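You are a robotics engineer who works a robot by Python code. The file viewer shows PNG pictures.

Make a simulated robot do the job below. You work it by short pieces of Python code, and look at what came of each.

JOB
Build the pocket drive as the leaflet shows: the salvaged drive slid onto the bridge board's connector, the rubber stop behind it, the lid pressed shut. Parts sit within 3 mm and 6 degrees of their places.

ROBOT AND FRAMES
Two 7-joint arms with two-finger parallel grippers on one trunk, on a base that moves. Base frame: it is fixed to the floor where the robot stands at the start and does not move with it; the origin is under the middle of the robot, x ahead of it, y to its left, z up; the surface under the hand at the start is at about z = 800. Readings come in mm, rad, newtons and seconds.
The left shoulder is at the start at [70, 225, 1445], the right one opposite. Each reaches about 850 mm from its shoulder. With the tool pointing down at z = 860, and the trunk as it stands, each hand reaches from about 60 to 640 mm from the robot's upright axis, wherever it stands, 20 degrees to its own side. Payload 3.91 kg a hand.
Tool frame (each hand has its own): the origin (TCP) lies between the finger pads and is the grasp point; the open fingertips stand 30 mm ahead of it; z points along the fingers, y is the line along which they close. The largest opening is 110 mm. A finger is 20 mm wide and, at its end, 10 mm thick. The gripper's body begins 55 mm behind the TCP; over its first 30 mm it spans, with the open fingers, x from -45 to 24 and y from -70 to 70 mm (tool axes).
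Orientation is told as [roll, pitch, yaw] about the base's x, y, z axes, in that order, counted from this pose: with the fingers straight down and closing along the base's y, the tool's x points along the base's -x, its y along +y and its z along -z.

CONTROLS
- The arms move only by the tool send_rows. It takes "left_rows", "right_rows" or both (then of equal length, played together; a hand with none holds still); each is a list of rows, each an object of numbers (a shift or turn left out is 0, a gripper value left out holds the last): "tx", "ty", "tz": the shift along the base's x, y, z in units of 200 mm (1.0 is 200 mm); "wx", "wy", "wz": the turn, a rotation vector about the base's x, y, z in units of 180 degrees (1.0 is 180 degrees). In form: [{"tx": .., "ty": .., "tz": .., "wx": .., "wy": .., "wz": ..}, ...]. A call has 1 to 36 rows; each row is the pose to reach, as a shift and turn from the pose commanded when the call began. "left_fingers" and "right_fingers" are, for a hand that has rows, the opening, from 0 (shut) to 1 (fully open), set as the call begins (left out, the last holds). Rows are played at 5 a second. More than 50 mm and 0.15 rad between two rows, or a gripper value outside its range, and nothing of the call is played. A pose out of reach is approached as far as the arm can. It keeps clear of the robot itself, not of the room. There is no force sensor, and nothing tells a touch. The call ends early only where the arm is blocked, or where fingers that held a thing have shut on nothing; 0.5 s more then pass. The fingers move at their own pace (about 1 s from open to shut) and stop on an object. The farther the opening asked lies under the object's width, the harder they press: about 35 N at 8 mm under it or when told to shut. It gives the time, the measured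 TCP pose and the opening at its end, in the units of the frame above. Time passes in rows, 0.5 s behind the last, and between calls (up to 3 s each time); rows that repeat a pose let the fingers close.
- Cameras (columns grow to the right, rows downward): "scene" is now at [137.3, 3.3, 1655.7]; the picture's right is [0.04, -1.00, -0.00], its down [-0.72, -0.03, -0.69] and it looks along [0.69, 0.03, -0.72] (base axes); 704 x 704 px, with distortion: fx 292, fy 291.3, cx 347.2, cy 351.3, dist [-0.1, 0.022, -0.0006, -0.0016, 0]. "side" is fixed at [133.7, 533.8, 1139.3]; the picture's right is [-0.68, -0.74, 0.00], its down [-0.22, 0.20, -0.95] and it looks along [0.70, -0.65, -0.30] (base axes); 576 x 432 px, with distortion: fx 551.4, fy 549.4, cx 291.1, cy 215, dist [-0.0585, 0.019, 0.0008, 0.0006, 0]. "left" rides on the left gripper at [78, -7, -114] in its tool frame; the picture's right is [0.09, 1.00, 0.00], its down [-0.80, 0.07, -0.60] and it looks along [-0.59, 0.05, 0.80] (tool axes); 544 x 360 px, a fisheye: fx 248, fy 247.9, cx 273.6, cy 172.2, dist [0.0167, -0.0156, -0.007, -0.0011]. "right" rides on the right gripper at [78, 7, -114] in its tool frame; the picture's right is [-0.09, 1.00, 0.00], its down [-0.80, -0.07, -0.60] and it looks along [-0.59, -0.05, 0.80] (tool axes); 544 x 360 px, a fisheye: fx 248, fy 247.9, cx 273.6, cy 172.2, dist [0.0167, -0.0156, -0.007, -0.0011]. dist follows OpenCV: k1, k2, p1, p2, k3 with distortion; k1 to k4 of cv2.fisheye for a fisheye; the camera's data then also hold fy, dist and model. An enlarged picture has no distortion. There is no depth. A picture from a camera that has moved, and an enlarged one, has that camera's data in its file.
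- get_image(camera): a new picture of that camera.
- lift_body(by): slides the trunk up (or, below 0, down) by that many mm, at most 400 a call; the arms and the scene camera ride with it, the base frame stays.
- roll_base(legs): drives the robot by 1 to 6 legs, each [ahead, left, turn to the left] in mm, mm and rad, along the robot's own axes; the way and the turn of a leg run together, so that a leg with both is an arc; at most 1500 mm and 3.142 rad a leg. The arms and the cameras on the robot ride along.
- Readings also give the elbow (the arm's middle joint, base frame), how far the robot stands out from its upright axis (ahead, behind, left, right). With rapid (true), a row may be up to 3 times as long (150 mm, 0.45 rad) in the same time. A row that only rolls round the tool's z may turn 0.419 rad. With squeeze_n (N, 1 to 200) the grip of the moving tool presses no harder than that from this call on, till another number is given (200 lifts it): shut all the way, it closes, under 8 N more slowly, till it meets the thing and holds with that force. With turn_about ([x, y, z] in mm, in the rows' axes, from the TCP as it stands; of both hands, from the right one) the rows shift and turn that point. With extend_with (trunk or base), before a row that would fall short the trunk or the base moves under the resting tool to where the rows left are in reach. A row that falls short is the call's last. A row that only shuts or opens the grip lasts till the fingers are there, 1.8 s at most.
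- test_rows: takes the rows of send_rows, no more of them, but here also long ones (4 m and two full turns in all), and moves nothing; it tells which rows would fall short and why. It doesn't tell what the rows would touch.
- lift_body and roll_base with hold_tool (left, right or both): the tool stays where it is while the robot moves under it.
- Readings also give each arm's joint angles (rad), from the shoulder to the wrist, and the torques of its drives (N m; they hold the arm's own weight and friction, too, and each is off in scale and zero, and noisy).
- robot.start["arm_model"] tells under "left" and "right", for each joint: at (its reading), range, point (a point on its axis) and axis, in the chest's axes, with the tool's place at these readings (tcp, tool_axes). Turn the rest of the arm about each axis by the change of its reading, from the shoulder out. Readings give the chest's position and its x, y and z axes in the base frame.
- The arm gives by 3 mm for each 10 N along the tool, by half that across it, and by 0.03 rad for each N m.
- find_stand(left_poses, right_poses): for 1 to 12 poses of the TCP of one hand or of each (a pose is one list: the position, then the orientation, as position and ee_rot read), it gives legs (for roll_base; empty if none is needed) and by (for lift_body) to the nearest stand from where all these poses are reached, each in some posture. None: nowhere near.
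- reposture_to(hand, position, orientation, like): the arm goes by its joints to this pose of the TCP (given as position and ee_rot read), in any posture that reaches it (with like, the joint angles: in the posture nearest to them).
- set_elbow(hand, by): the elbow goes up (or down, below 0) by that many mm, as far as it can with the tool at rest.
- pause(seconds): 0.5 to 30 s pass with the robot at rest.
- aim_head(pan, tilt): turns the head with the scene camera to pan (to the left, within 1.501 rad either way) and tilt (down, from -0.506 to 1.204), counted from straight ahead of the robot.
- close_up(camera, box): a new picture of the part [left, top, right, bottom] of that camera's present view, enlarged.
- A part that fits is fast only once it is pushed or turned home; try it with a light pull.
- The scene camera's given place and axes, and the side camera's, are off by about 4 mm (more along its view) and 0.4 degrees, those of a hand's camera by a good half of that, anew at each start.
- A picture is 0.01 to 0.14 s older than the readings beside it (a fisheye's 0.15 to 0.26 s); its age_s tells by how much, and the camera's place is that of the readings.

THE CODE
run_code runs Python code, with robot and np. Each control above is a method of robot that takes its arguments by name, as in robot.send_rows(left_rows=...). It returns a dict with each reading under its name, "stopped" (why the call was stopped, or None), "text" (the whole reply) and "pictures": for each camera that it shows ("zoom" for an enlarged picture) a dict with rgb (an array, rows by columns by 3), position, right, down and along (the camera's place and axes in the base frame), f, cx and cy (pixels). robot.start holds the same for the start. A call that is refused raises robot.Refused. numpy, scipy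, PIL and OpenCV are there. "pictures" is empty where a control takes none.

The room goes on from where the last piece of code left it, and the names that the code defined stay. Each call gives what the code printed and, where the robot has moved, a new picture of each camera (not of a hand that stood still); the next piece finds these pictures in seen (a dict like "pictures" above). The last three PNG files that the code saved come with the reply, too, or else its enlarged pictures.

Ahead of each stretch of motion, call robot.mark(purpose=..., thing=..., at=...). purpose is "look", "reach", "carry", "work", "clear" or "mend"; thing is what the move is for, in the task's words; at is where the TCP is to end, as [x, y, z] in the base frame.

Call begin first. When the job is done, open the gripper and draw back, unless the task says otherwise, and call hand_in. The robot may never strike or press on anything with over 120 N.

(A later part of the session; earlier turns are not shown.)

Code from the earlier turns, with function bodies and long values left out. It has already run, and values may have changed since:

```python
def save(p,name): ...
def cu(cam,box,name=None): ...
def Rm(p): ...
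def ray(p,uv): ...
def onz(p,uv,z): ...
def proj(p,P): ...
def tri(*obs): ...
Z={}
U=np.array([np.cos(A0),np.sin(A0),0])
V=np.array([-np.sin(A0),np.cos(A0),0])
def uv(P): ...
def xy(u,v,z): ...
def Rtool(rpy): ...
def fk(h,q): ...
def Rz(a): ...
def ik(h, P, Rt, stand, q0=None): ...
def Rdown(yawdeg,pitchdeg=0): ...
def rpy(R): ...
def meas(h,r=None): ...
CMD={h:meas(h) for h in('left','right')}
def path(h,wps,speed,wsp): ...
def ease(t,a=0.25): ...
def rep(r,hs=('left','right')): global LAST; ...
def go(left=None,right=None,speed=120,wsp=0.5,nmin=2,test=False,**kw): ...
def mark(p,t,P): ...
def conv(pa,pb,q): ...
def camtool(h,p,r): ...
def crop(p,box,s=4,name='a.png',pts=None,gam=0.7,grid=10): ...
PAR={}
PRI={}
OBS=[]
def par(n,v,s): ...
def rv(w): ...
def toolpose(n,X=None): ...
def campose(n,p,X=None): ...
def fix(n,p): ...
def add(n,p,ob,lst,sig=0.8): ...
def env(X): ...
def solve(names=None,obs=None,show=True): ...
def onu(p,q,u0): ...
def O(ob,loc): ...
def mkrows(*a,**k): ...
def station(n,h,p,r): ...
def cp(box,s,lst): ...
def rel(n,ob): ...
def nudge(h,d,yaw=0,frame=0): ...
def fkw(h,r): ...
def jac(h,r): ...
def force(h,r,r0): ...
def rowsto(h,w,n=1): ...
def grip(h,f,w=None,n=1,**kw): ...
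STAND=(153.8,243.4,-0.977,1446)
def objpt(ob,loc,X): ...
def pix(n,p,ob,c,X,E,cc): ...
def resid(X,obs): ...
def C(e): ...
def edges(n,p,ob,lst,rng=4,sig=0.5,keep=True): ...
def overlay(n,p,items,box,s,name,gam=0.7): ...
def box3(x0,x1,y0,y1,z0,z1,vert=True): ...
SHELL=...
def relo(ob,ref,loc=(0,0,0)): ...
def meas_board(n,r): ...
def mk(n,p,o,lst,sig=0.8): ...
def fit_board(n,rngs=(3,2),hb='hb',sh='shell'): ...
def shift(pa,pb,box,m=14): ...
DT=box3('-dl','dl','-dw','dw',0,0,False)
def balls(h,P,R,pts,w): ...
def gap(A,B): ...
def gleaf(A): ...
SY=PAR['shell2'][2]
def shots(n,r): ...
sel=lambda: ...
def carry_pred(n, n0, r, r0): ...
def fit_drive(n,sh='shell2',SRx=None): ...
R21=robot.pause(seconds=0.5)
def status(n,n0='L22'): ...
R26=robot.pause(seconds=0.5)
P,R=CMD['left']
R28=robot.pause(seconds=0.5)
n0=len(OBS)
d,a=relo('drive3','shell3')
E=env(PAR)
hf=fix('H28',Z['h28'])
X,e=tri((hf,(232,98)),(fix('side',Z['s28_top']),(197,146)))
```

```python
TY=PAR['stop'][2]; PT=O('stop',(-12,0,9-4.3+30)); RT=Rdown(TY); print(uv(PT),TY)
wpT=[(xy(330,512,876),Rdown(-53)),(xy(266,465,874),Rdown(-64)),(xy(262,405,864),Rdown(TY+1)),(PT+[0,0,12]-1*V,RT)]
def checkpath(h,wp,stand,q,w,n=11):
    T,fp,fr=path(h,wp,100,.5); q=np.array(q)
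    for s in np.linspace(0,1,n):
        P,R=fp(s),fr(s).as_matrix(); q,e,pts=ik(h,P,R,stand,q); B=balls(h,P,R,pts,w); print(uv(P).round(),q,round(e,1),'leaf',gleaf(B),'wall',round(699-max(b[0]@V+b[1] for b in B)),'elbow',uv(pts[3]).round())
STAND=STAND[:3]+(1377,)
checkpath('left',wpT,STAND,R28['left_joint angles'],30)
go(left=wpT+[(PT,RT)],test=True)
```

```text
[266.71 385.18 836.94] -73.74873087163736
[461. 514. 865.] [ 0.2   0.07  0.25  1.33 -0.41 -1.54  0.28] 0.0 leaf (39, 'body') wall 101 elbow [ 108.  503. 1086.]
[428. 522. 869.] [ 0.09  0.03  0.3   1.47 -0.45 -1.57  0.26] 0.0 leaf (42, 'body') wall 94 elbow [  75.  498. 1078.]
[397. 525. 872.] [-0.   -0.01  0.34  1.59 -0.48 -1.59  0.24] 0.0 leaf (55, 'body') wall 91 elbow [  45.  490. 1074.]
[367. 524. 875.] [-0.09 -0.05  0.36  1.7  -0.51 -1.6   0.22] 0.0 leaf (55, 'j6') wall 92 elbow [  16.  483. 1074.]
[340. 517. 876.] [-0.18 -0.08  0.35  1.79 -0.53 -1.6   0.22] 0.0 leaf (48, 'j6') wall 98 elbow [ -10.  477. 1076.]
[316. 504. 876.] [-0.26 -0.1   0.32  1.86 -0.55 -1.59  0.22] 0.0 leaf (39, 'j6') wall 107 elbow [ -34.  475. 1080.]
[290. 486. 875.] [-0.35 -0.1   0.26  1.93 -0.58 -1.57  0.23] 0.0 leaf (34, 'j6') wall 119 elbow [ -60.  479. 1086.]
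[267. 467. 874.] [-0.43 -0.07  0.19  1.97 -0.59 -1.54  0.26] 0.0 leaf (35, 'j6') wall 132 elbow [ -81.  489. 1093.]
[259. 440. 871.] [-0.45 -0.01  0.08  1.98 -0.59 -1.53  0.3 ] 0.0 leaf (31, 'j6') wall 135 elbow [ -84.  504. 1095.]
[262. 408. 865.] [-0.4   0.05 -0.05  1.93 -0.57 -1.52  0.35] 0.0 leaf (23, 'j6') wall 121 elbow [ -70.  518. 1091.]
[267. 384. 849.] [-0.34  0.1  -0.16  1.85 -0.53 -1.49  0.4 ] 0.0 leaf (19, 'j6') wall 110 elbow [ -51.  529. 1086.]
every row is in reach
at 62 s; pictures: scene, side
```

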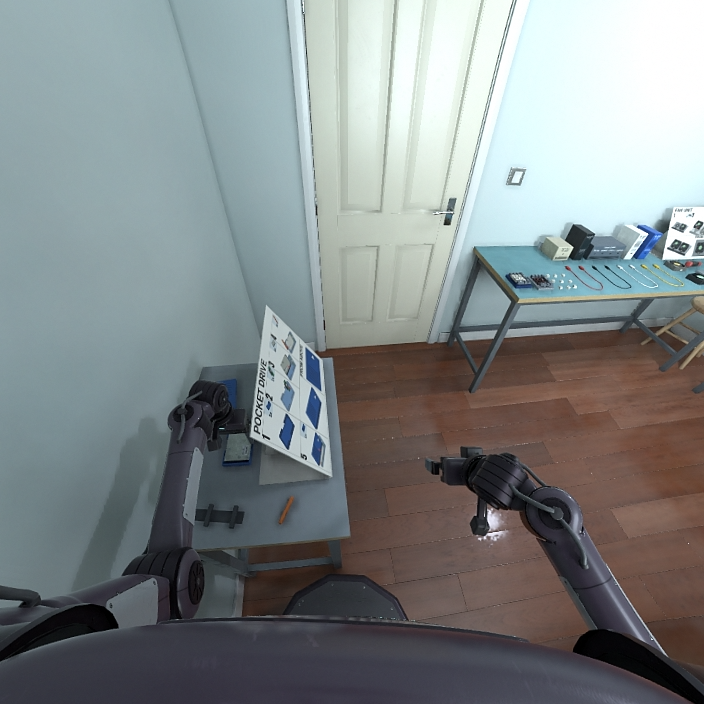

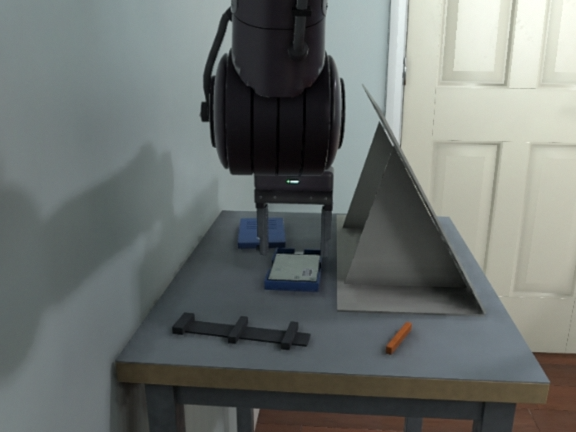

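```python
mark('reach','rubber stop',PT)
R29=go(left=wpT,speed=95,wsp=0.5,left_fingers=0.19)
R29=robot.pause(seconds=0.5)
Z['l29']=cu('left',[210,70,340,200]); Z['s29']=cu('side',[350,295,446,367])
station('L29','left',Z['l29'],R29); PRI['st_L29']=(np.array([0,1,1.5,0,0,7.]),np.array([3,3,1,1.5,1.5,3])); PAR['st_L29']=PRI['st_L29'][0].copy()
STOP=box3('-sl','sl','-sw','sw',0,'sh')
overlay('L29',Z['l29'],[('stop',STOP)],[150,80,400,480],3,'a.png'); overlay('side',Z['s29'],[('stop',STOP),('L29',[('fw,10.5,tip','fw,10.5,0'),('fw,-10.5,tip','fw,-10.5,0'),('fw,10.5,tip','-fw,10.5,tip')])],[150,100,420,380],3,'b.png')
```

```text
t 66.0 stopped None chest [151.2, 241.6, 1377.3] base [153.8, 243.4, -0.977]
left uvz [267.26 384.82 848.5 ] cmd [266.71 384.18 848.94] rpy [  0.06   0.   -73.22] w 20.9 elbow [ -52.  527. 1087.] 
  q [-0.342, 0.103, -0.148, 1.843, -0.503, -1.477, 0.379] tau [2.82, 0.72, 0.47, 10.44, 0.09, 0.12, 0.11]
at 66 s; pictures: scene, left, side, a.png, b.png
```

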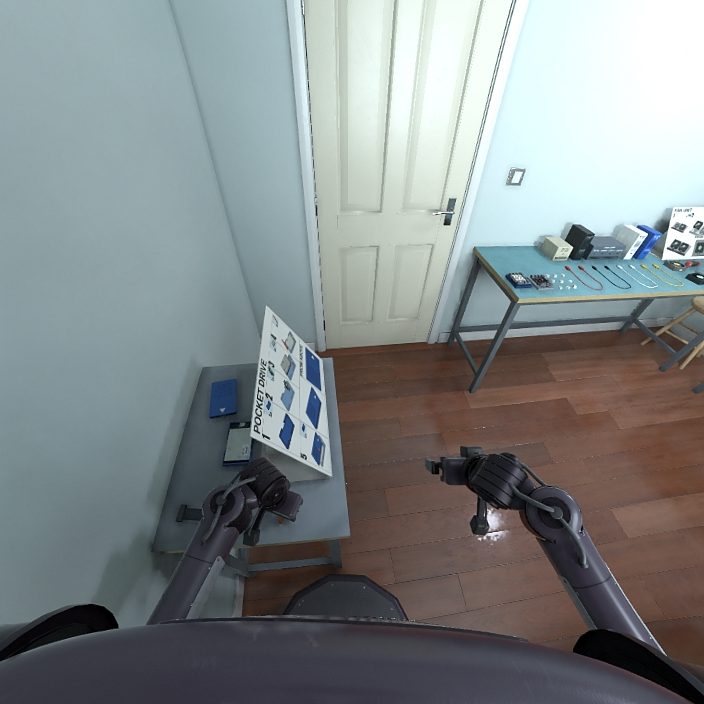

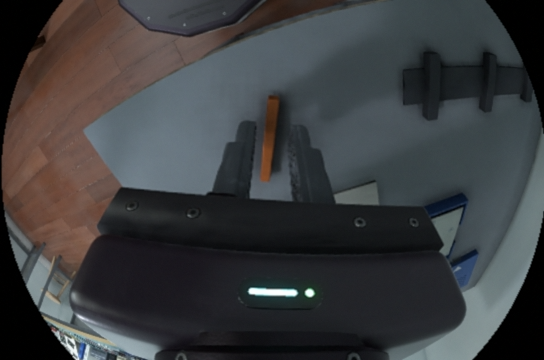

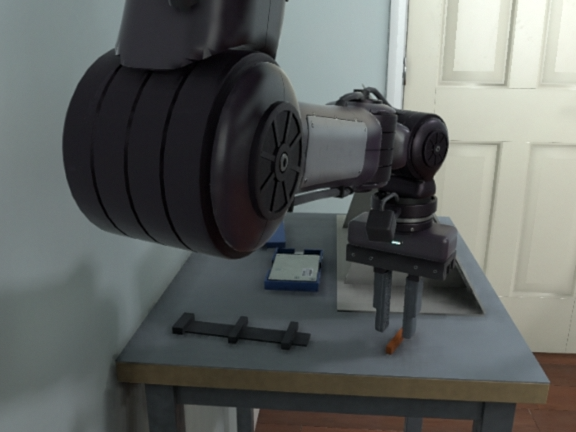

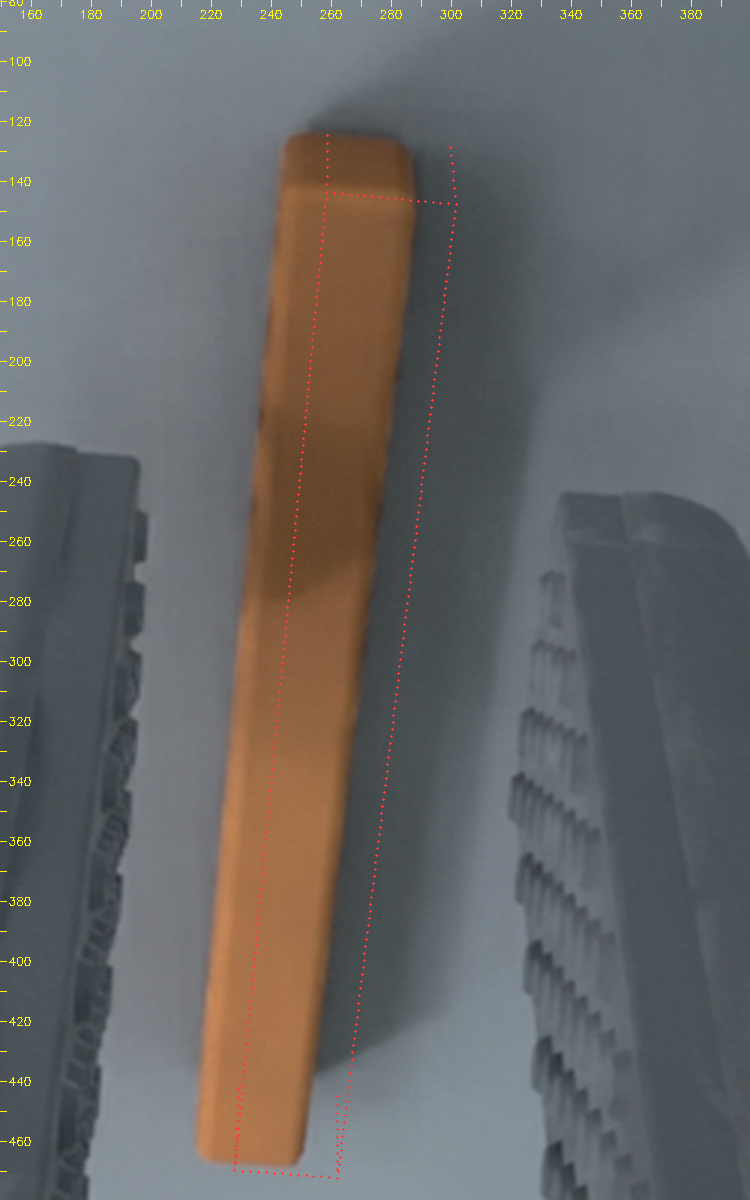

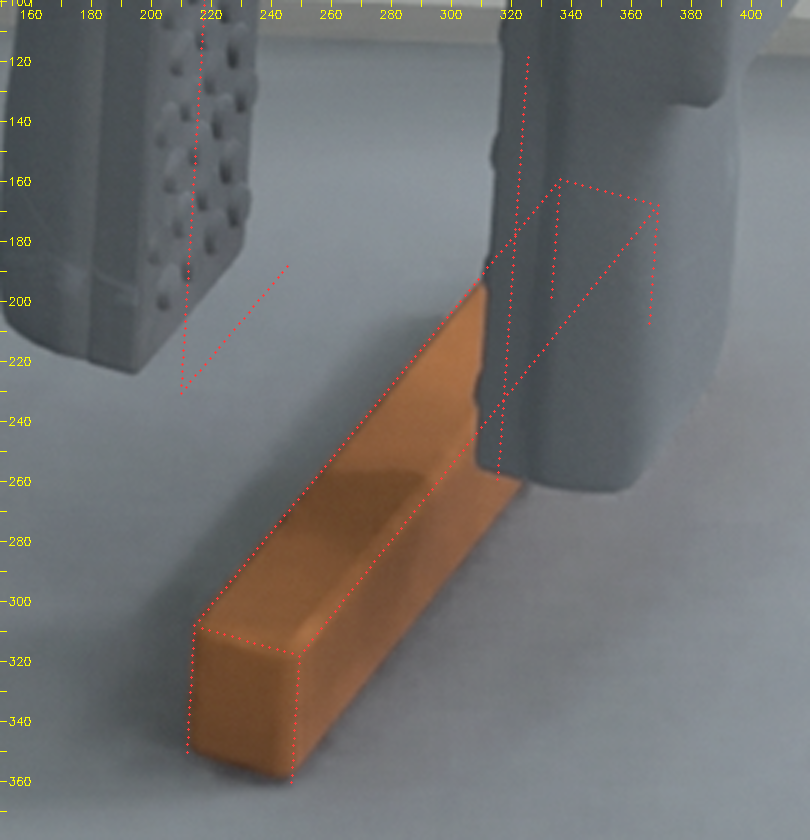

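```python
n0=len(OBS)
add('L29',Z['l29'],'stop',cp([150,80],3,[('-sl,-sw,sh',(280,186)),('-sl,sw,sh',(417,199)),('sl,-sw,sh',(194,1163)),('sl,sw,sh',(301,1170)),('-sl,-sw,0',(285,128)),('-sl,sw,0',(410,139))]),1)
add('side',Z['s29'],'L29',cp([150,100],3,[('fw,11.2,tip',(136,376)),('-fw,11.2,tip',(245,254)),('fw,-11.2,tip',(474,467))]),1)
solve(['st_L29','stop','sl','sw','sh'],[o for o in OBS if o[2] in('stop','L29')]); rel('L29','stop')
```

```text
rms 0.6060595596395562
st_L29 [ 2.37  1.49  1.67 -0.02  0.02  8.47] +-[0.15 0.2  0.2  1.45 1.47 2.36]; stop [467.83  49.64 -73.85] +-[0.12 0.15 0.13]; sl [33.5] +-[0.1]; sw [3.57] +-[0.06]; sh [9.05] +-[0.2]
tip in stop [-12.04   1.49  18.03] rpy [ 0.06 -0.01  0.56]
at 66 s; pictures: none, as the robot has not moved
```

```python
R30=go(left=[nudge('left',(0,-1.45,-12.6),-0.5,TY)],speed=20)
R31=grip('left',0.0,n=2,squeeze_n=15)
Z['l31']=cu('left',[210,70,340,200]); Z['s31']=cu('side',[350,295,446,367])
crop(Z['l31'],[150,100,400,530],2,'a.png'); crop(Z['s31'],[150,100,420,380],3,'b.png')
PTS=O('shell3',(6.9,12,13.32+0.5+30)); RTS=Rdown(PAR['shell3'][2]-90); print(uv(PTS))
P,R=CMD['left']
wpS=[(P+[0,0,18]-2*U,R),(xy(262,450,878),Rdown(-84)),(xy(318,520,882),Rdown(-112)),(PTS+[0,0,30]-14*U,Rdown(-135)),(PTS+[0,0,14]+1*U-3*V,RTS)]
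checkpath('left',wpS,STAND,R31['left_joint angles'],7)
go(left=wpS+[(PTS,RTS)],test=True)
```

```text
t 67.7 stopped None chest [151.1, 241.6, 1377.3] base [153.8, 243.4, -0.977]
left uvz [267.22 384.32 835.4 ] cmd [266.07 382.87 836.34] rpy [ -0.06   0.17 -73.63] w 20.9 elbow [ -48.  533. 1090.] 
  q [-0.33, 0.126, -0.173, 1.803, -0.49, -1.44, 0.386] tau [2.58, 0.63, 0.6, 10.5, 0.04, 0.18, 0.09]
t 69.3 stopped None chest [151.1, 241.6, 1377.3] base [153.8, 243.4, -0.977]
left uvz [267.31 383.83 833.5 ] cmd [266.07 382.87 836.34] rpy [  0.23   0.   -73.63] w 6.3 elbow [ -49.  536. 1085.] 
  q [-0.33, 0.134, -0.182, 1.803, -0.485, -1.436, 0.391] tau [3.08, 0.72, 0.68, 11.33, 0.06, 0.15, 0.12]
[411.22 529.34 846.06]
[266. 383. 836.] [-0.33  0.13 -0.19  1.81 -0.49 -1.45  0.39] 0.0 leaf (19, 'j6') wall 104 elbow [ -47.  535. 1086.]
[263. 387. 860.] [-0.37  0.08 -0.14  1.9  -0.53 -1.51  0.34] 0.0 leaf (24, 'j6') wall 114 elbow [ -59.  525. 1088.]
[258. 417. 872.] [-0.43  0.02 -0.    1.96 -0.61 -1.54  0.21] 0.0 leaf (27, 'j6') wall 127 elbow [ -77.  512. 1093.]
[261. 448. 878.] [-0.43 -0.05  0.14  1.99 -0.68 -1.55  0.05] 0.0 leaf (32, 'j6') wall 142 elbow [ -82.  493. 1094.]
[275. 469. 880.] [-0.37 -0.1   0.25  1.96 -0.77 -1.57 -0.12] 0.0 leaf (31, 'j6') wall 124 elbow [ -67.  477. 1089.]
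[293. 490. 881.] [-0.29 -0.14  0.36  1.91 -0.85 -1.6  -0.3 ] 0.0 leaf (36, 'j6') wall 104 elbow [ -46.  466. 1083.]
[310. 511. 882.] [-0.21 -0.15  0.45  1.85 -0.92 -1.62 -0.47] 0.0 leaf (48, 'j6') wall 84 elbow [ -22.  461. 1079.]
[330. 527. 882.] [-0.13 -0.13  0.51  1.78 -0.98 -1.64 -0.61] 0.0 leaf (59, 'j6') wall 68 elbow [   2.  463. 1076.]
[361. 532. 880.] [-0.03 -0.08  0.51  1.67 -1.01 -1.64 -0.7 ] 0.0 leaf (63, 'j6') wall 61 elbow [  34.  474. 1074.]
[392. 530. 877.] [ 0.06 -0.01  0.46  1.54 -1.03 -1.62 -0.77] 0.0 leaf (61, 'j6') wall 58 elbow [  64.  490. 1076.]
[412. 526. 860.] [ 0.11  0.08  0.36  1.41 -1.   -1.53 -0.81] 0.0 leaf (58, 'j6') wall 58 elbow [  82.  514. 1080.]
every row is in reach
at 69 s; pictures: scene, left, side, a.png, b.png
```

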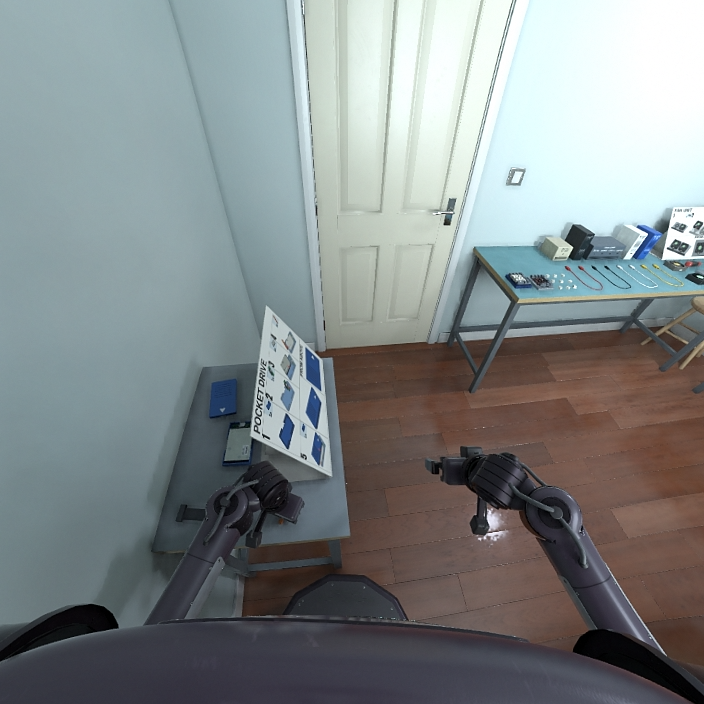

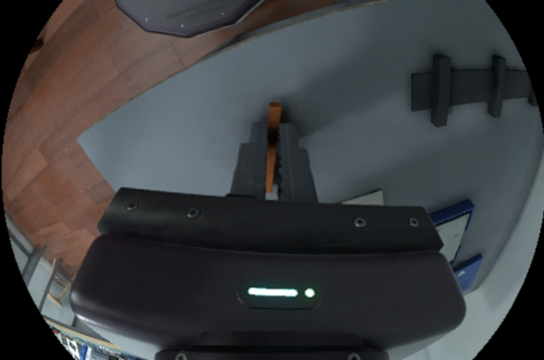

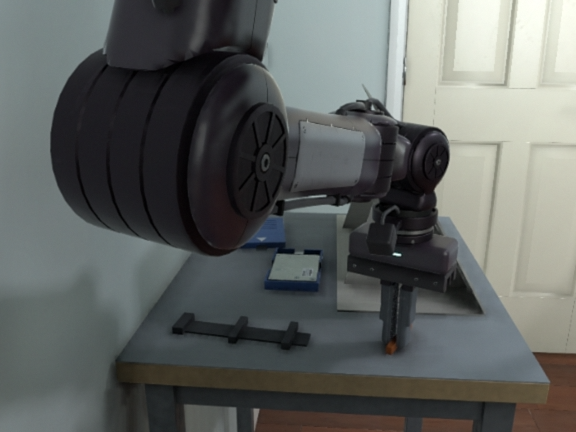

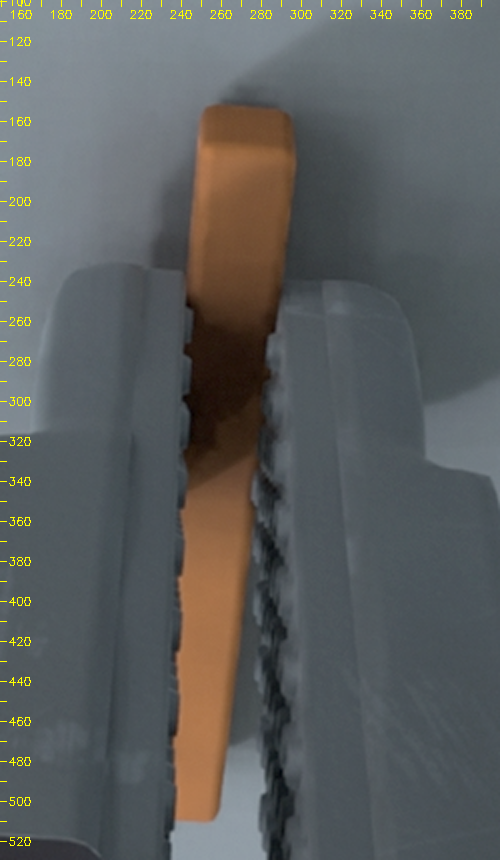

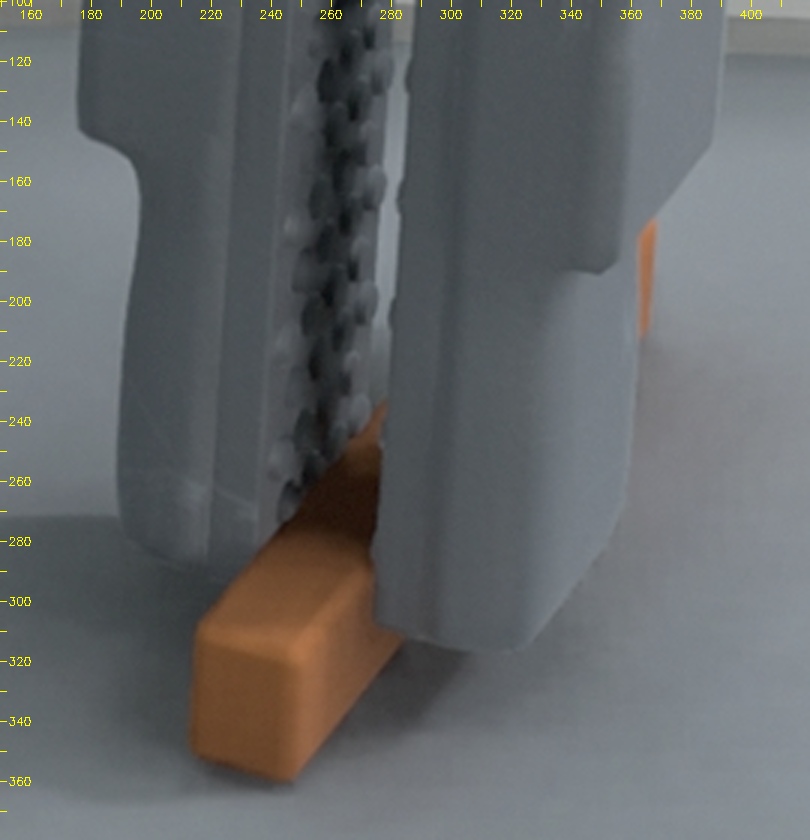

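```python
mark('carry','rubber stop',PTS)
wpS[-1]=(PTS+[0,0,10]+0*U-3*V,RTS)
R32=go(left=wpS,speed=90,wsp=0.5)
R32=robot.pause(seconds=0.5)
def shotsS(n,r):
    Z[n+'a']=cu('left',[210,70,340,200]); Z[n+'w']=cu('left',[120,50,340,210]); Z[n+'s']=cu('side',[245,228,341,300])
    station(n,'left',Z[n+'a'],r); PRI['st_'+n]=(np.array([1.5,3,1.6,0,0,7.5]),np.array([3,3,1,1.5,1.5,3])); PAR['st_'+n]=PRI['st_'+n][0].copy()
shotsS('L32',R32); par('hs',[12,0,-34.8,0,0,0],[1,.3,.8,1,1.5,.5])
overlay('L32',Z['L32a'],[(('L32','hs'),STOP)],[130,70,410,530],2,'a.png'); overlay('side',Z['L32s'],[(('L32','hs'),STOP)],[90,170,490,390],3,'b.png'); overlay('L32',Z['L32w'],[('shell3',SHELL)],[0,100,544,500],2,'c.png')
```

```text
t 73.0 stopped None chest [152.0, 240.5, 1377.6] base [153.8, 243.4, -0.977]
left uvz [410.2  528.02 854.9 ] cmd [411.22 526.34 856.06] rpy [   0.     -0.29 -138.37] w 6.3 elbow [  82.  523. 1082.] 
  q [0.117, 0.12, 0.351, 1.377, -1.073, -1.482, -0.726] tau [7.67, 5.89, 0.88, 10.39, 0.13, -0.03, 0.1]
at 73 s; pictures: scene, left, side, a.png, b.png, c.png
```

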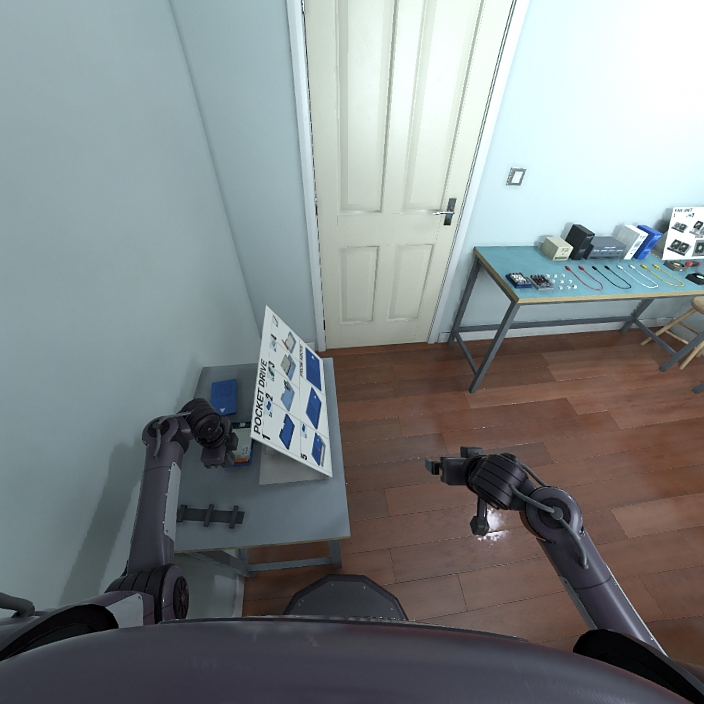

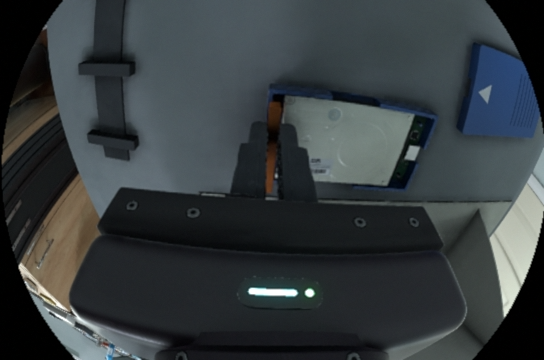

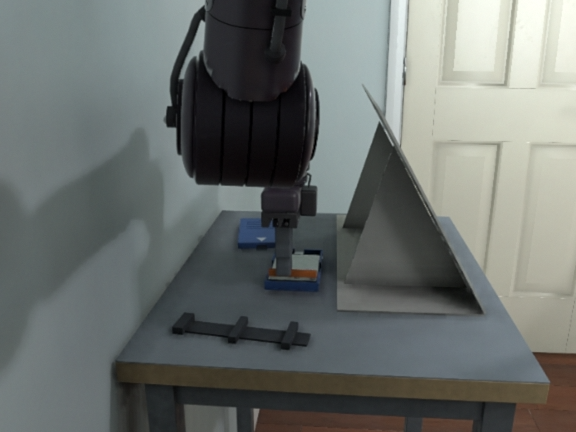

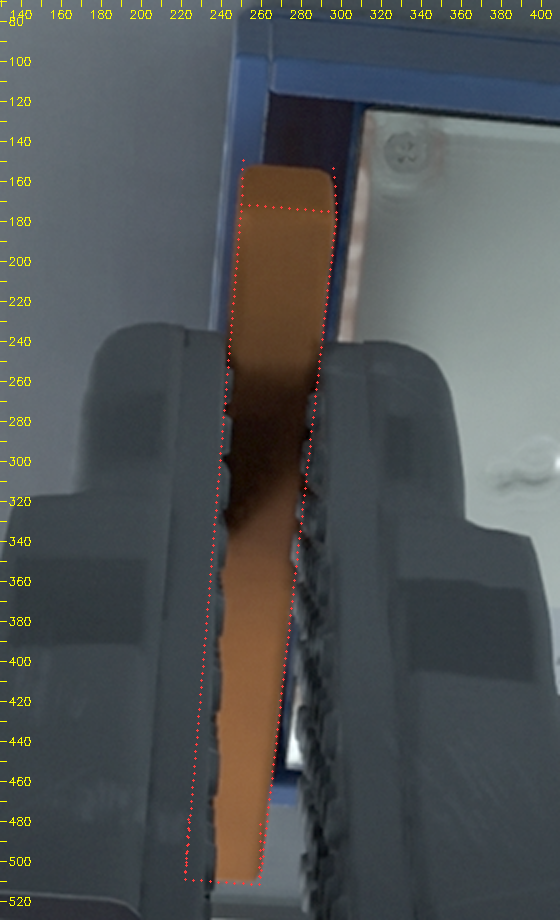

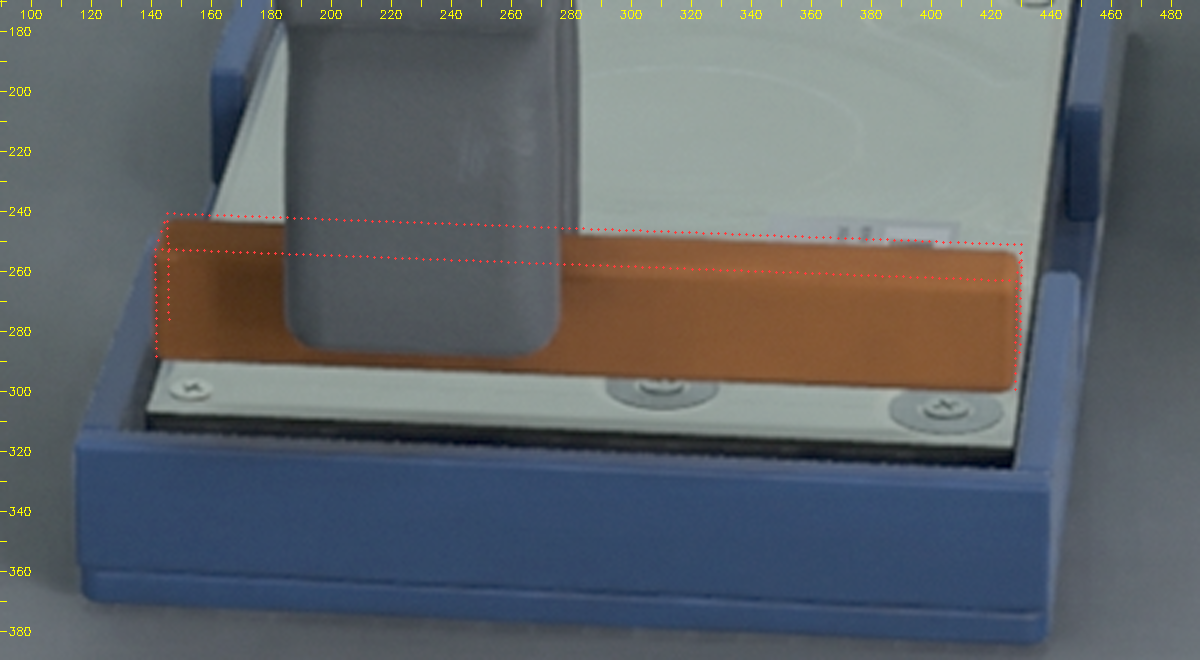

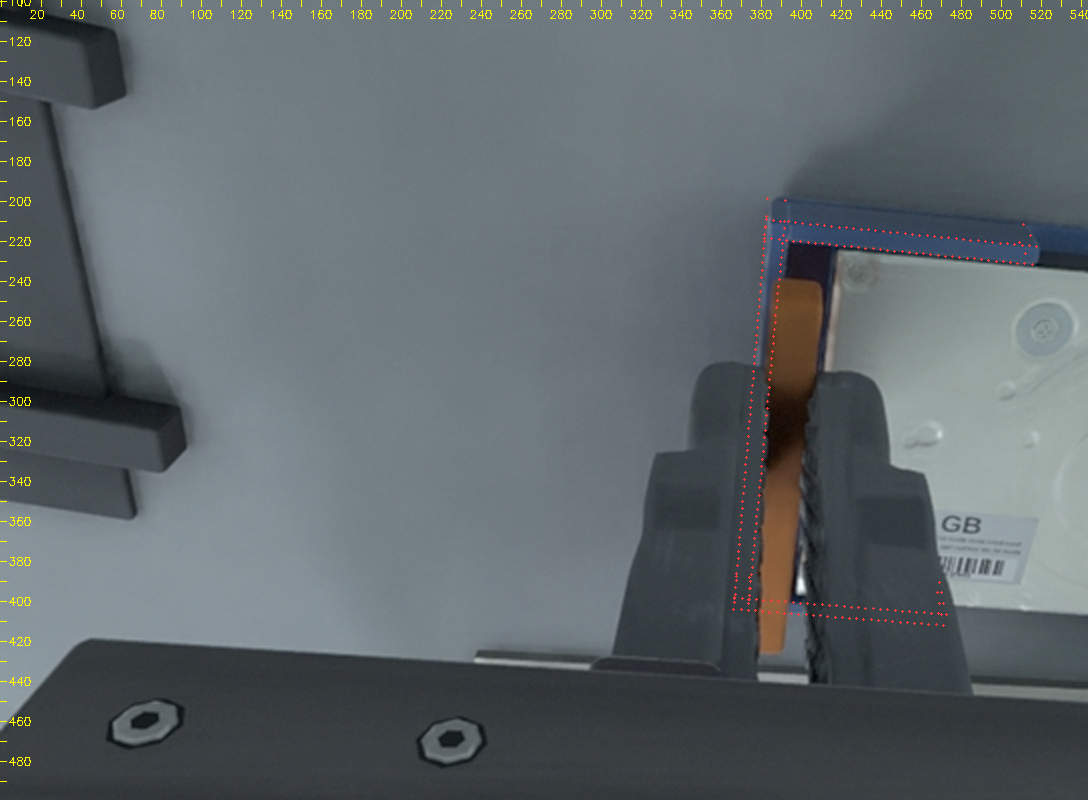

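```python
def fit_stop(n,names,rngs=(6,3,2)):
    hs=(n,'hs')
    for rng in rngs:
        ob=edges(n,Z[n+'w'],'drive3',[('-dl,dw,0','dl,dw,0'),('dl,dw,0','dl,-dw,0'),('-20,-dw,0','dl,-dw,0'),('-dl,dw,0','-dl,17,0')],rng=rng,sig=.3,keep=False)
        ob+=edges('side',Z[n+'s'],hs,[('0,sw,sh','sl,sw,sh'),('-sl,-sw,0','sl,-sw,0'),('sl,-sw,0','sl,-sw,sh',(.25,.9)),('-sl,-sw,0','-sl,-sw,sh',(.25,.9))],rng=min(rng,3),sig=.6,keep=False)
        if rng<5:
            ob+=edges(n,Z[n+'a'],'drive3',[('-dl,dw,0','-dl,17,0')],rng=rng,sig=.4,keep=False)+edges(n,Z[n+'a'],'shell3',[('0,Wh,H','0,18,H')],rng=rng,sig=.5,keep=False)
        ob+=edges(n,Z[n+'a'],hs,[('-sl,sw,sh','-22,sw,sh',(.2,.9)),('-sl,-sw,sh','-22,-sw,sh',(.2,.9)),('5,sw,sh','sl,sw,sh'),('-sl,-sw,0','-sl,sw,0',(.25,.75)),('sl,0,sh','sl,sw,sh',(0,.6))],rng=min(rng,3),sig=.6,keep=False)
        solve(names,ob,show=False)
    d,a=relo(hs,'shell3'); relo(hs,'shell3',(-33.5,0,0)); relo(hs,'shell3',(33.5,0,0)); rel(n,'shell3'); return d,a
Z['L32w']=cu('left',[250,60,450,210]); Z['L32lid']=cu('left',[450,30,544,150],'c.png')
fit_stop('L32',['st_L32','hs']); print(PAR['hs'])
overlay('L32',Z['L32a'],[(('L32','hs'),STOP),('shell3',SHELL),('drive3',DT)],[200,70,360,300],5,'a.png'); overlay('L32',Z['L32w'],[('shell3',SHELL),('drive3',DT)],[0,100,544,440],2,'b.png')
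```

```text
rms 1.2684820222534317
 big side ('L32', 'hs') sl,-sw,0 | sl,-sw,sh [2.4 0.5]
 big L32 ('L32', 'hs') -sl,sw,sh | -22,sw,sh [-1.34 -1.14]
rms 1.855032804148685
 big side ('L32', 'hs') sl,-sw,0 | sl,-sw,sh [2.01 2.61]
 big side ('L32', 'hs') -sl,-sw,0 | -sl,-sw,sh [-1.24 -1.34]
 big L32 shell3 0,Wh,H | 0,18,H [ 2.13 -2.33]
 big L32 ('L32', 'hs') -sl,sw,sh | -22,sw,sh [-1.32 -1.22]
rms 1.4487492988537305
 big side ('L32', 'hs') sl,-sw,0 | sl,-sw,sh [2.31 0.5 ]
 big L32 shell3 0,Wh,H | 0,18,H [1.31 1.37]
 big L32 ('L32', 'hs') -sl,sw,sh | -22,sw,sh [-1.26 -1.16]
('L32', 'hs') in shell3 [ 5.06 -1.71 20.19] [ -0.02   0.35 -89.38]
('L32', 'hs') in shell3 [ 4.7  31.79 20.39] [ -0.02   0.35 -89.38]
('L32', 'hs') in shell3 [  5.42 -35.21  19.98] [ -0.02   0.35 -89.38]
tip in shell3 [ 5.05 10.39 25.64] rpy [ -0.06  -0.1  -89.59]
[ 12.09  -0.07 -34.89   0.04   0.45   0.21]
at 73 s; pictures: c.png, a.png, b.png
```

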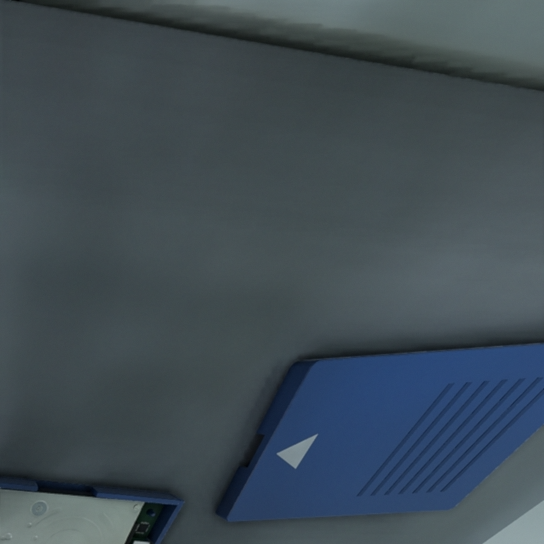

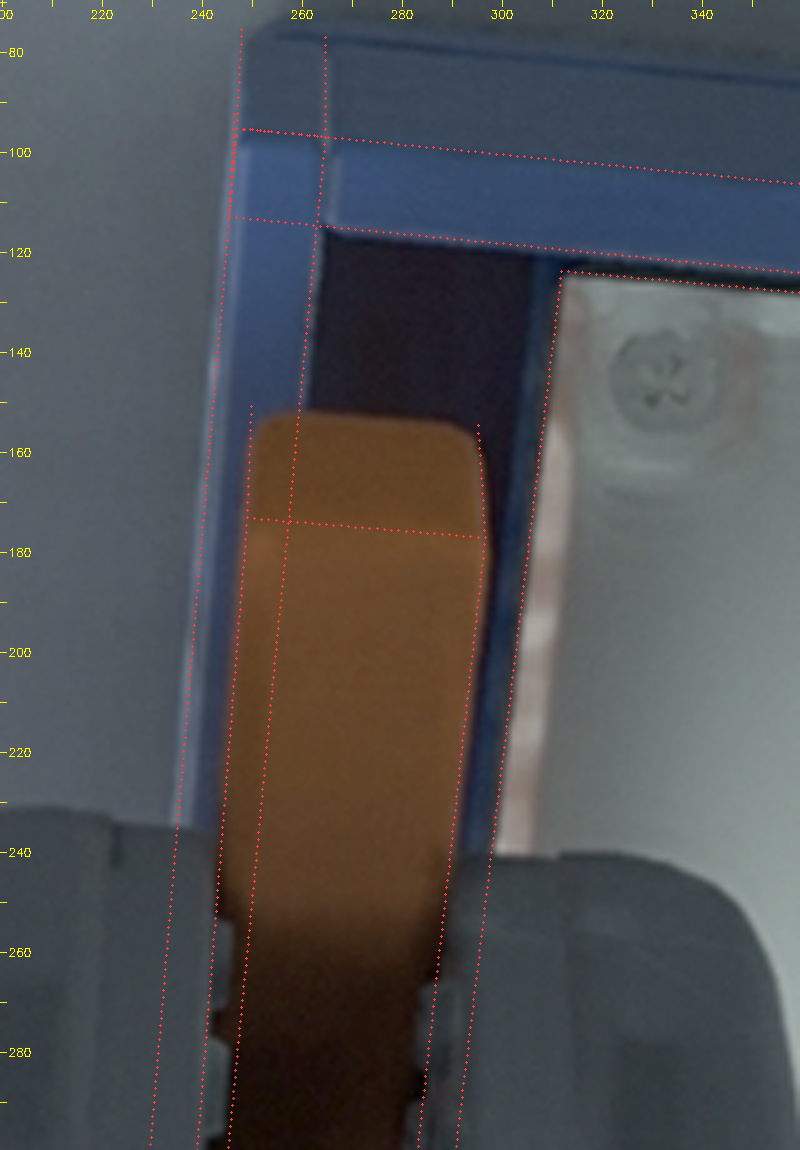

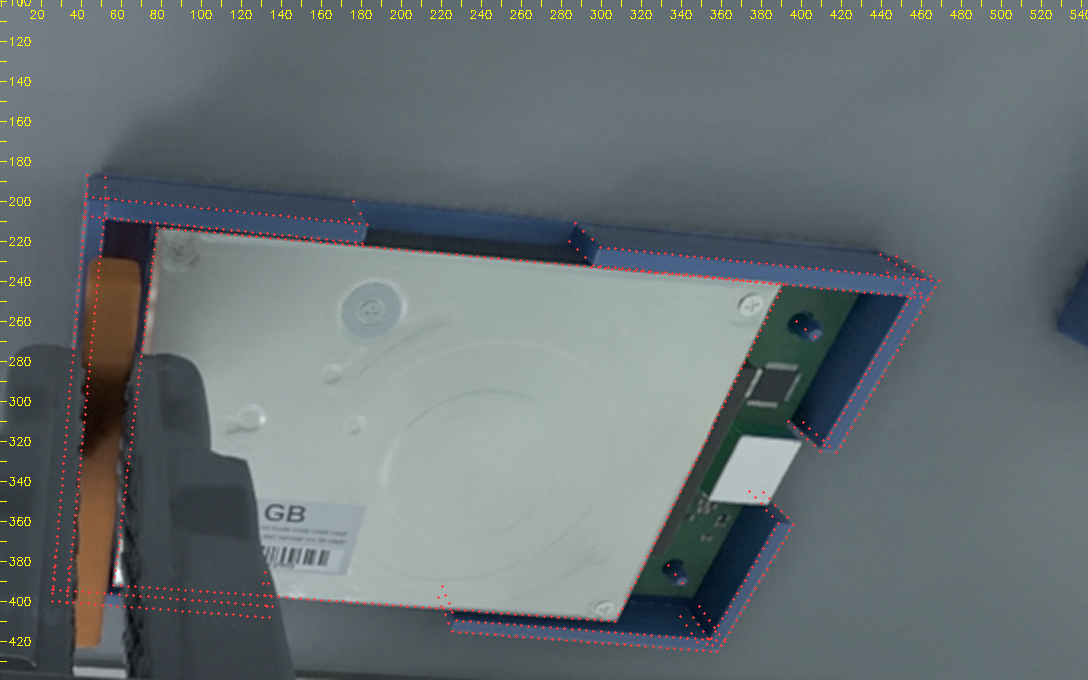

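```python
SY=PAR['shell3'][2]
def shotsS(n,r):
    Z[n+'a']=cu('left',[210,70,340,200]); Z[n+'w']=cu('left',[250,60,450,210]); Z[n+'s']=cu('side',[245,228,341,300]); station(n,'left',Z[n+'a'],r)
CM0=CMD['left']
R33=go(left=[nudge('left',(1.7,1.5,-5.8),-0.35,SY)],speed=10)
R33=robot.pause(seconds=0.5)
shotsS('L33',R33); carry_pred('L33','L32',R33,R32); fit_stop('L33',['st_L33'],(4.5,3,2))
overlay('L33',Z['L33a'],[(('L33','hs'),STOP),('shell3',SHELL),('drive3',DT)],[200,70,360,260],5,'a.png'); overlay('side',Z['L33s'],[(('L33','hs'),STOP)],[90,170,490,390],3,'b.png')
```

```text
t 74.5 stopped None chest [151.9, 240.6, 1377.6] base [153.8, 243.4, -0.977]
left uvz [413.37 529.87 848.9 ] cmd [412.95 527.81 850.26] rpy [  -0.17   -0.11 -138.71] w 6.3 elbow [  84.  530. 1088.] 
  q [0.124, 0.147, 0.318, 1.346, -1.051, -1.454, -0.73] tau [7.14, 7.04, 0.72, 10.15, 0.01, 0.12, 0.07]
rms 3.1456262685488707
 big L33 drive3 -dl,dw,0 | -dl,17,0 [ 0.97 -2.8 ]
 big L33 drive3 -dl,dw,0 | -dl,17,0 [ 1.79 -4.96]
 big L33 ('L33', 'hs') -sl,-sw,sh | -22,-sw,sh [1.4 1.4]
rms 2.2509103883664636
 big L33 drive3 -dl,dw,0 | -dl,17,0 [ 0.82 -2.86]
 big side ('L33', 'hs') -sl,-sw,0 | sl,-sw,0 [0.26 1.79]
 big L33 drive3 -dl,dw,0 | -dl,17,0 [ 1.66 -0.71]
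 big L33 ('L33', 'hs') -sl,-sw,sh | -22,-sw,sh [1.4 1.4]
rms 1.8789405051163999
 big L33 drive3 -dl,dw,0 | -dl,17,0 [ 0.89 -2.01]
 big side ('L33', 'hs') -sl,-sw,0 | sl,-sw,0 [0.21 1.79]
 big L33 drive3 -dl,dw,0 | -dl,17,0 [ 1.58 -0.72]
 big L33 ('L33', 'hs') -sl,-sw,sh | -22,-sw,sh [1.4 1.4]
('L33', 'hs') in shell3 [ 6.81 -0.23 13.68] [  0.15   0.5  -89.79]
('L33', 'hs') in shell3 [ 6.69 33.26 13.97] [  0.15   0.5  -89.79]
('L33', 'hs') in shell3 [  6.93 -33.73  13.38] [  0.15   0.5  -89.79]
tip in shell3 [ 6.87 11.85 19.17] rpy [  0.11   0.05 -90.  ]
at 75 s; pictures: scene, left, side, a.png, b.png
```

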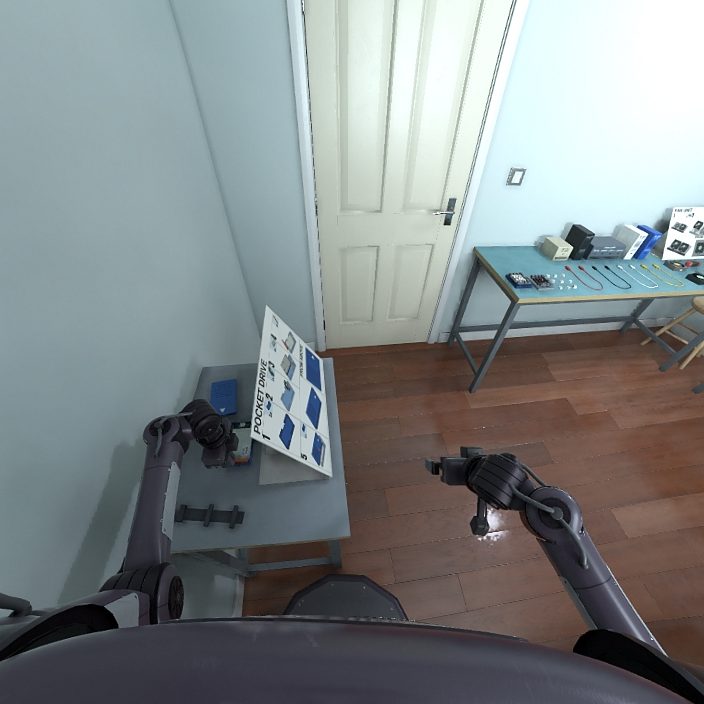

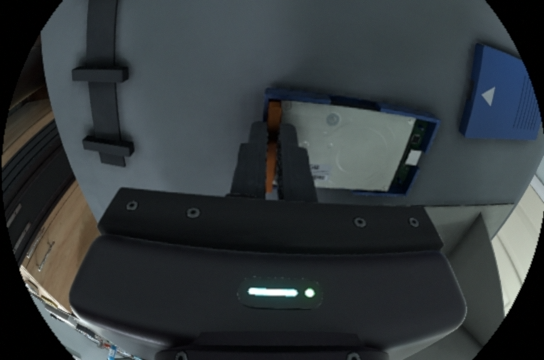

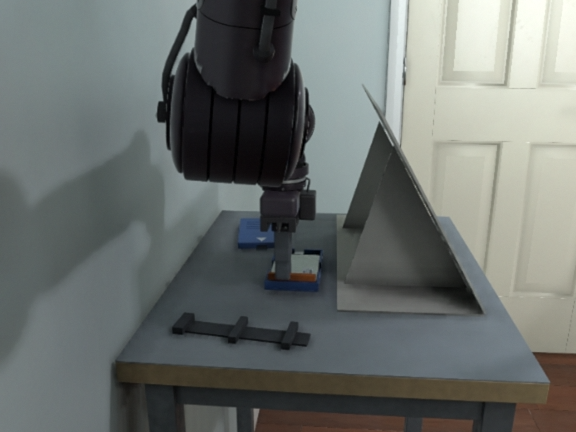

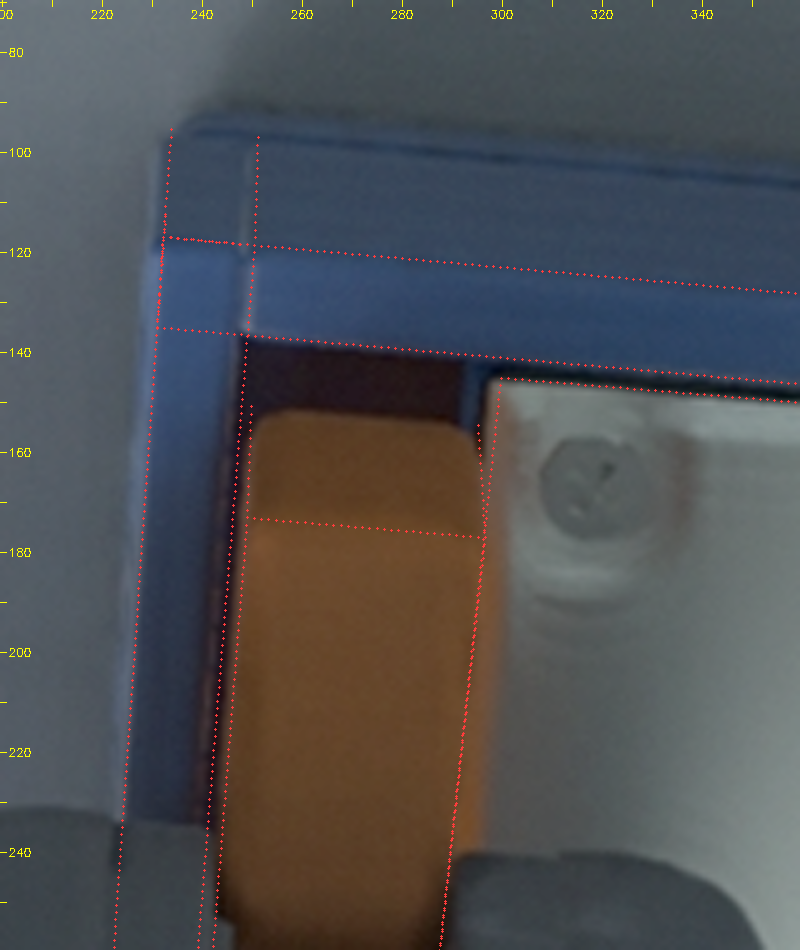

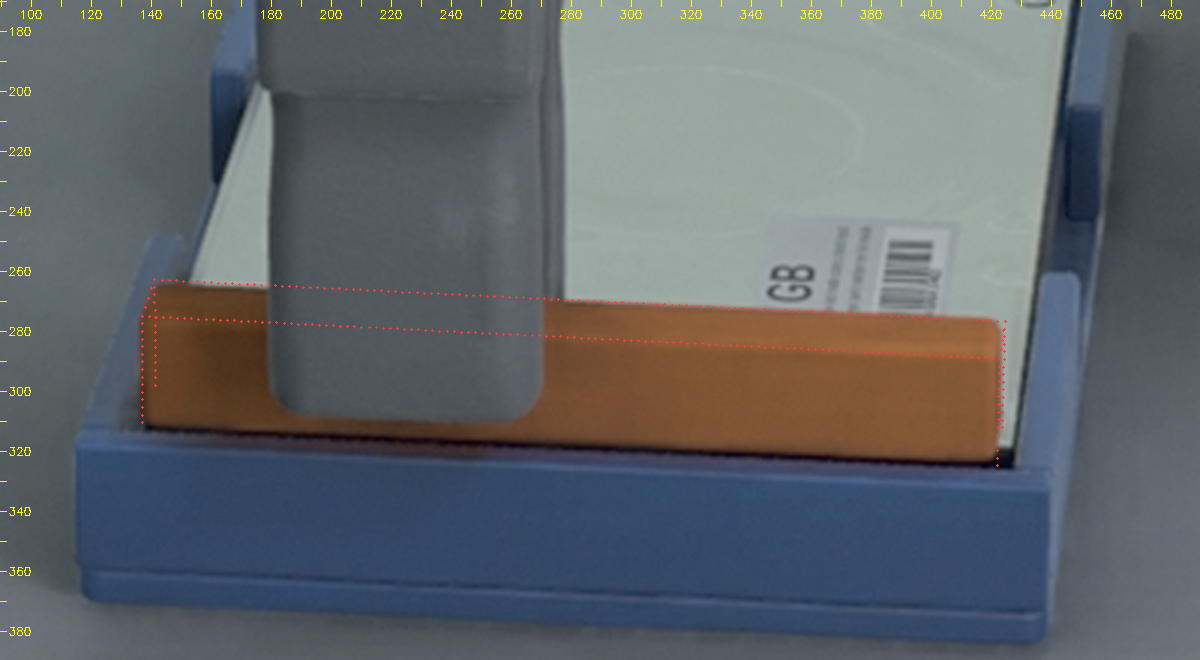

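```python
CM0=CMD['left']
R34=go(left=[nudge('left',(-0.15,0,-5.1),0,SY)],speed=7)
R34=robot.pause(seconds=0.5); force('left',R34,R33)
shotsS('L34',R34); carry_pred('L34','L33',R34,R33); fit_stop('L34',['st_L34'],(4.5,2))
overlay('L34',Z['L34a'],[(('L34','hs'),STOP)],[170,70,390,530],2,'a.png'); overlay('side',Z['L34s'],[(('L34','hs'),STOP)],[90,170,490,390],3,'b.png')
```

```text
t 76.0 stopped None chest [152.2, 240.6, 1377.6] base [153.8, 243.4, -0.977]
left uvz [411.71 530.57 845.4 ] cmd [412.8  527.82 845.16] rpy [  -0.11   -0.23 -138.83] w 6.3 elbow [  87.  536. 1088.] 
  q [0.12, 0.161, 0.302, 1.335, -1.037, -1.433, -0.73] tau [6.73, 7.36, 1.29, 10.08, 0.04, 0.12, 0.08]
force on left (u,v,z) N [-0.3 -1.  -0.6] dtau [ 0.62  0.92  0.52 -0.12 -0.01 -0.09 -0.03]
rms 2.414260491816707
 big side ('L34', 'hs') -sl,-sw,0 | -sl,-sw,sh [-1.59 -1.3 ]
 big L34 shell3 0,Wh,H | 0,18,H [-1.72  0.39]
 big L34 ('L34', 'hs') -sl,sw,sh | -22,sw,sh [-2.5 -2.5]
 big L34 ('L34', 'hs') -sl,-sw,sh | -22,-sw,sh [3. 3.]
 big L34 ('L34', 'hs') 5,sw,sh | sl,sw,sh [-2.8 -2.8]
 big L34 ('L34', 'hs') -sl,-sw,0 | -sl,sw,0 [-1.3 -1.3]
rms 1.5253981113544963
 big side ('L34', 'hs') -sl,-sw,0 | -sl,-sw,sh [-1.65 -0.95]
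 big L34 shell3 0,Wh,H | 0,18,H [-1.68  0.45]
 big L34 ('L34', 'hs') -sl,-sw,sh | -22,-sw,sh [0.7 1.9]
 big L34 ('L34', 'hs') 5,sw,sh | sl,sw,sh [-0.4 -2. ]
 big L34 ('L34', 'hs') -sl,-sw,0 | -sl,sw,0 [-1.3 -1.3]
('L34', 'hs') in shell3 [6.64 0.15 9.38] [  0.13   0.51 -89.84]
('L34', 'hs') in shell3 [ 6.54 33.65  9.67] [  0.13   0.51 -89.84]
('L34', 'hs') in shell3 [  6.73 -33.35   9.08] [  0.13   0.51 -89.84]
tip in shell3 [ 6.71 12.23 14.87] rpy [  0.09   0.06 -90.04]
at 77 s; pictures: scene, left, side, a.png, b.png
```

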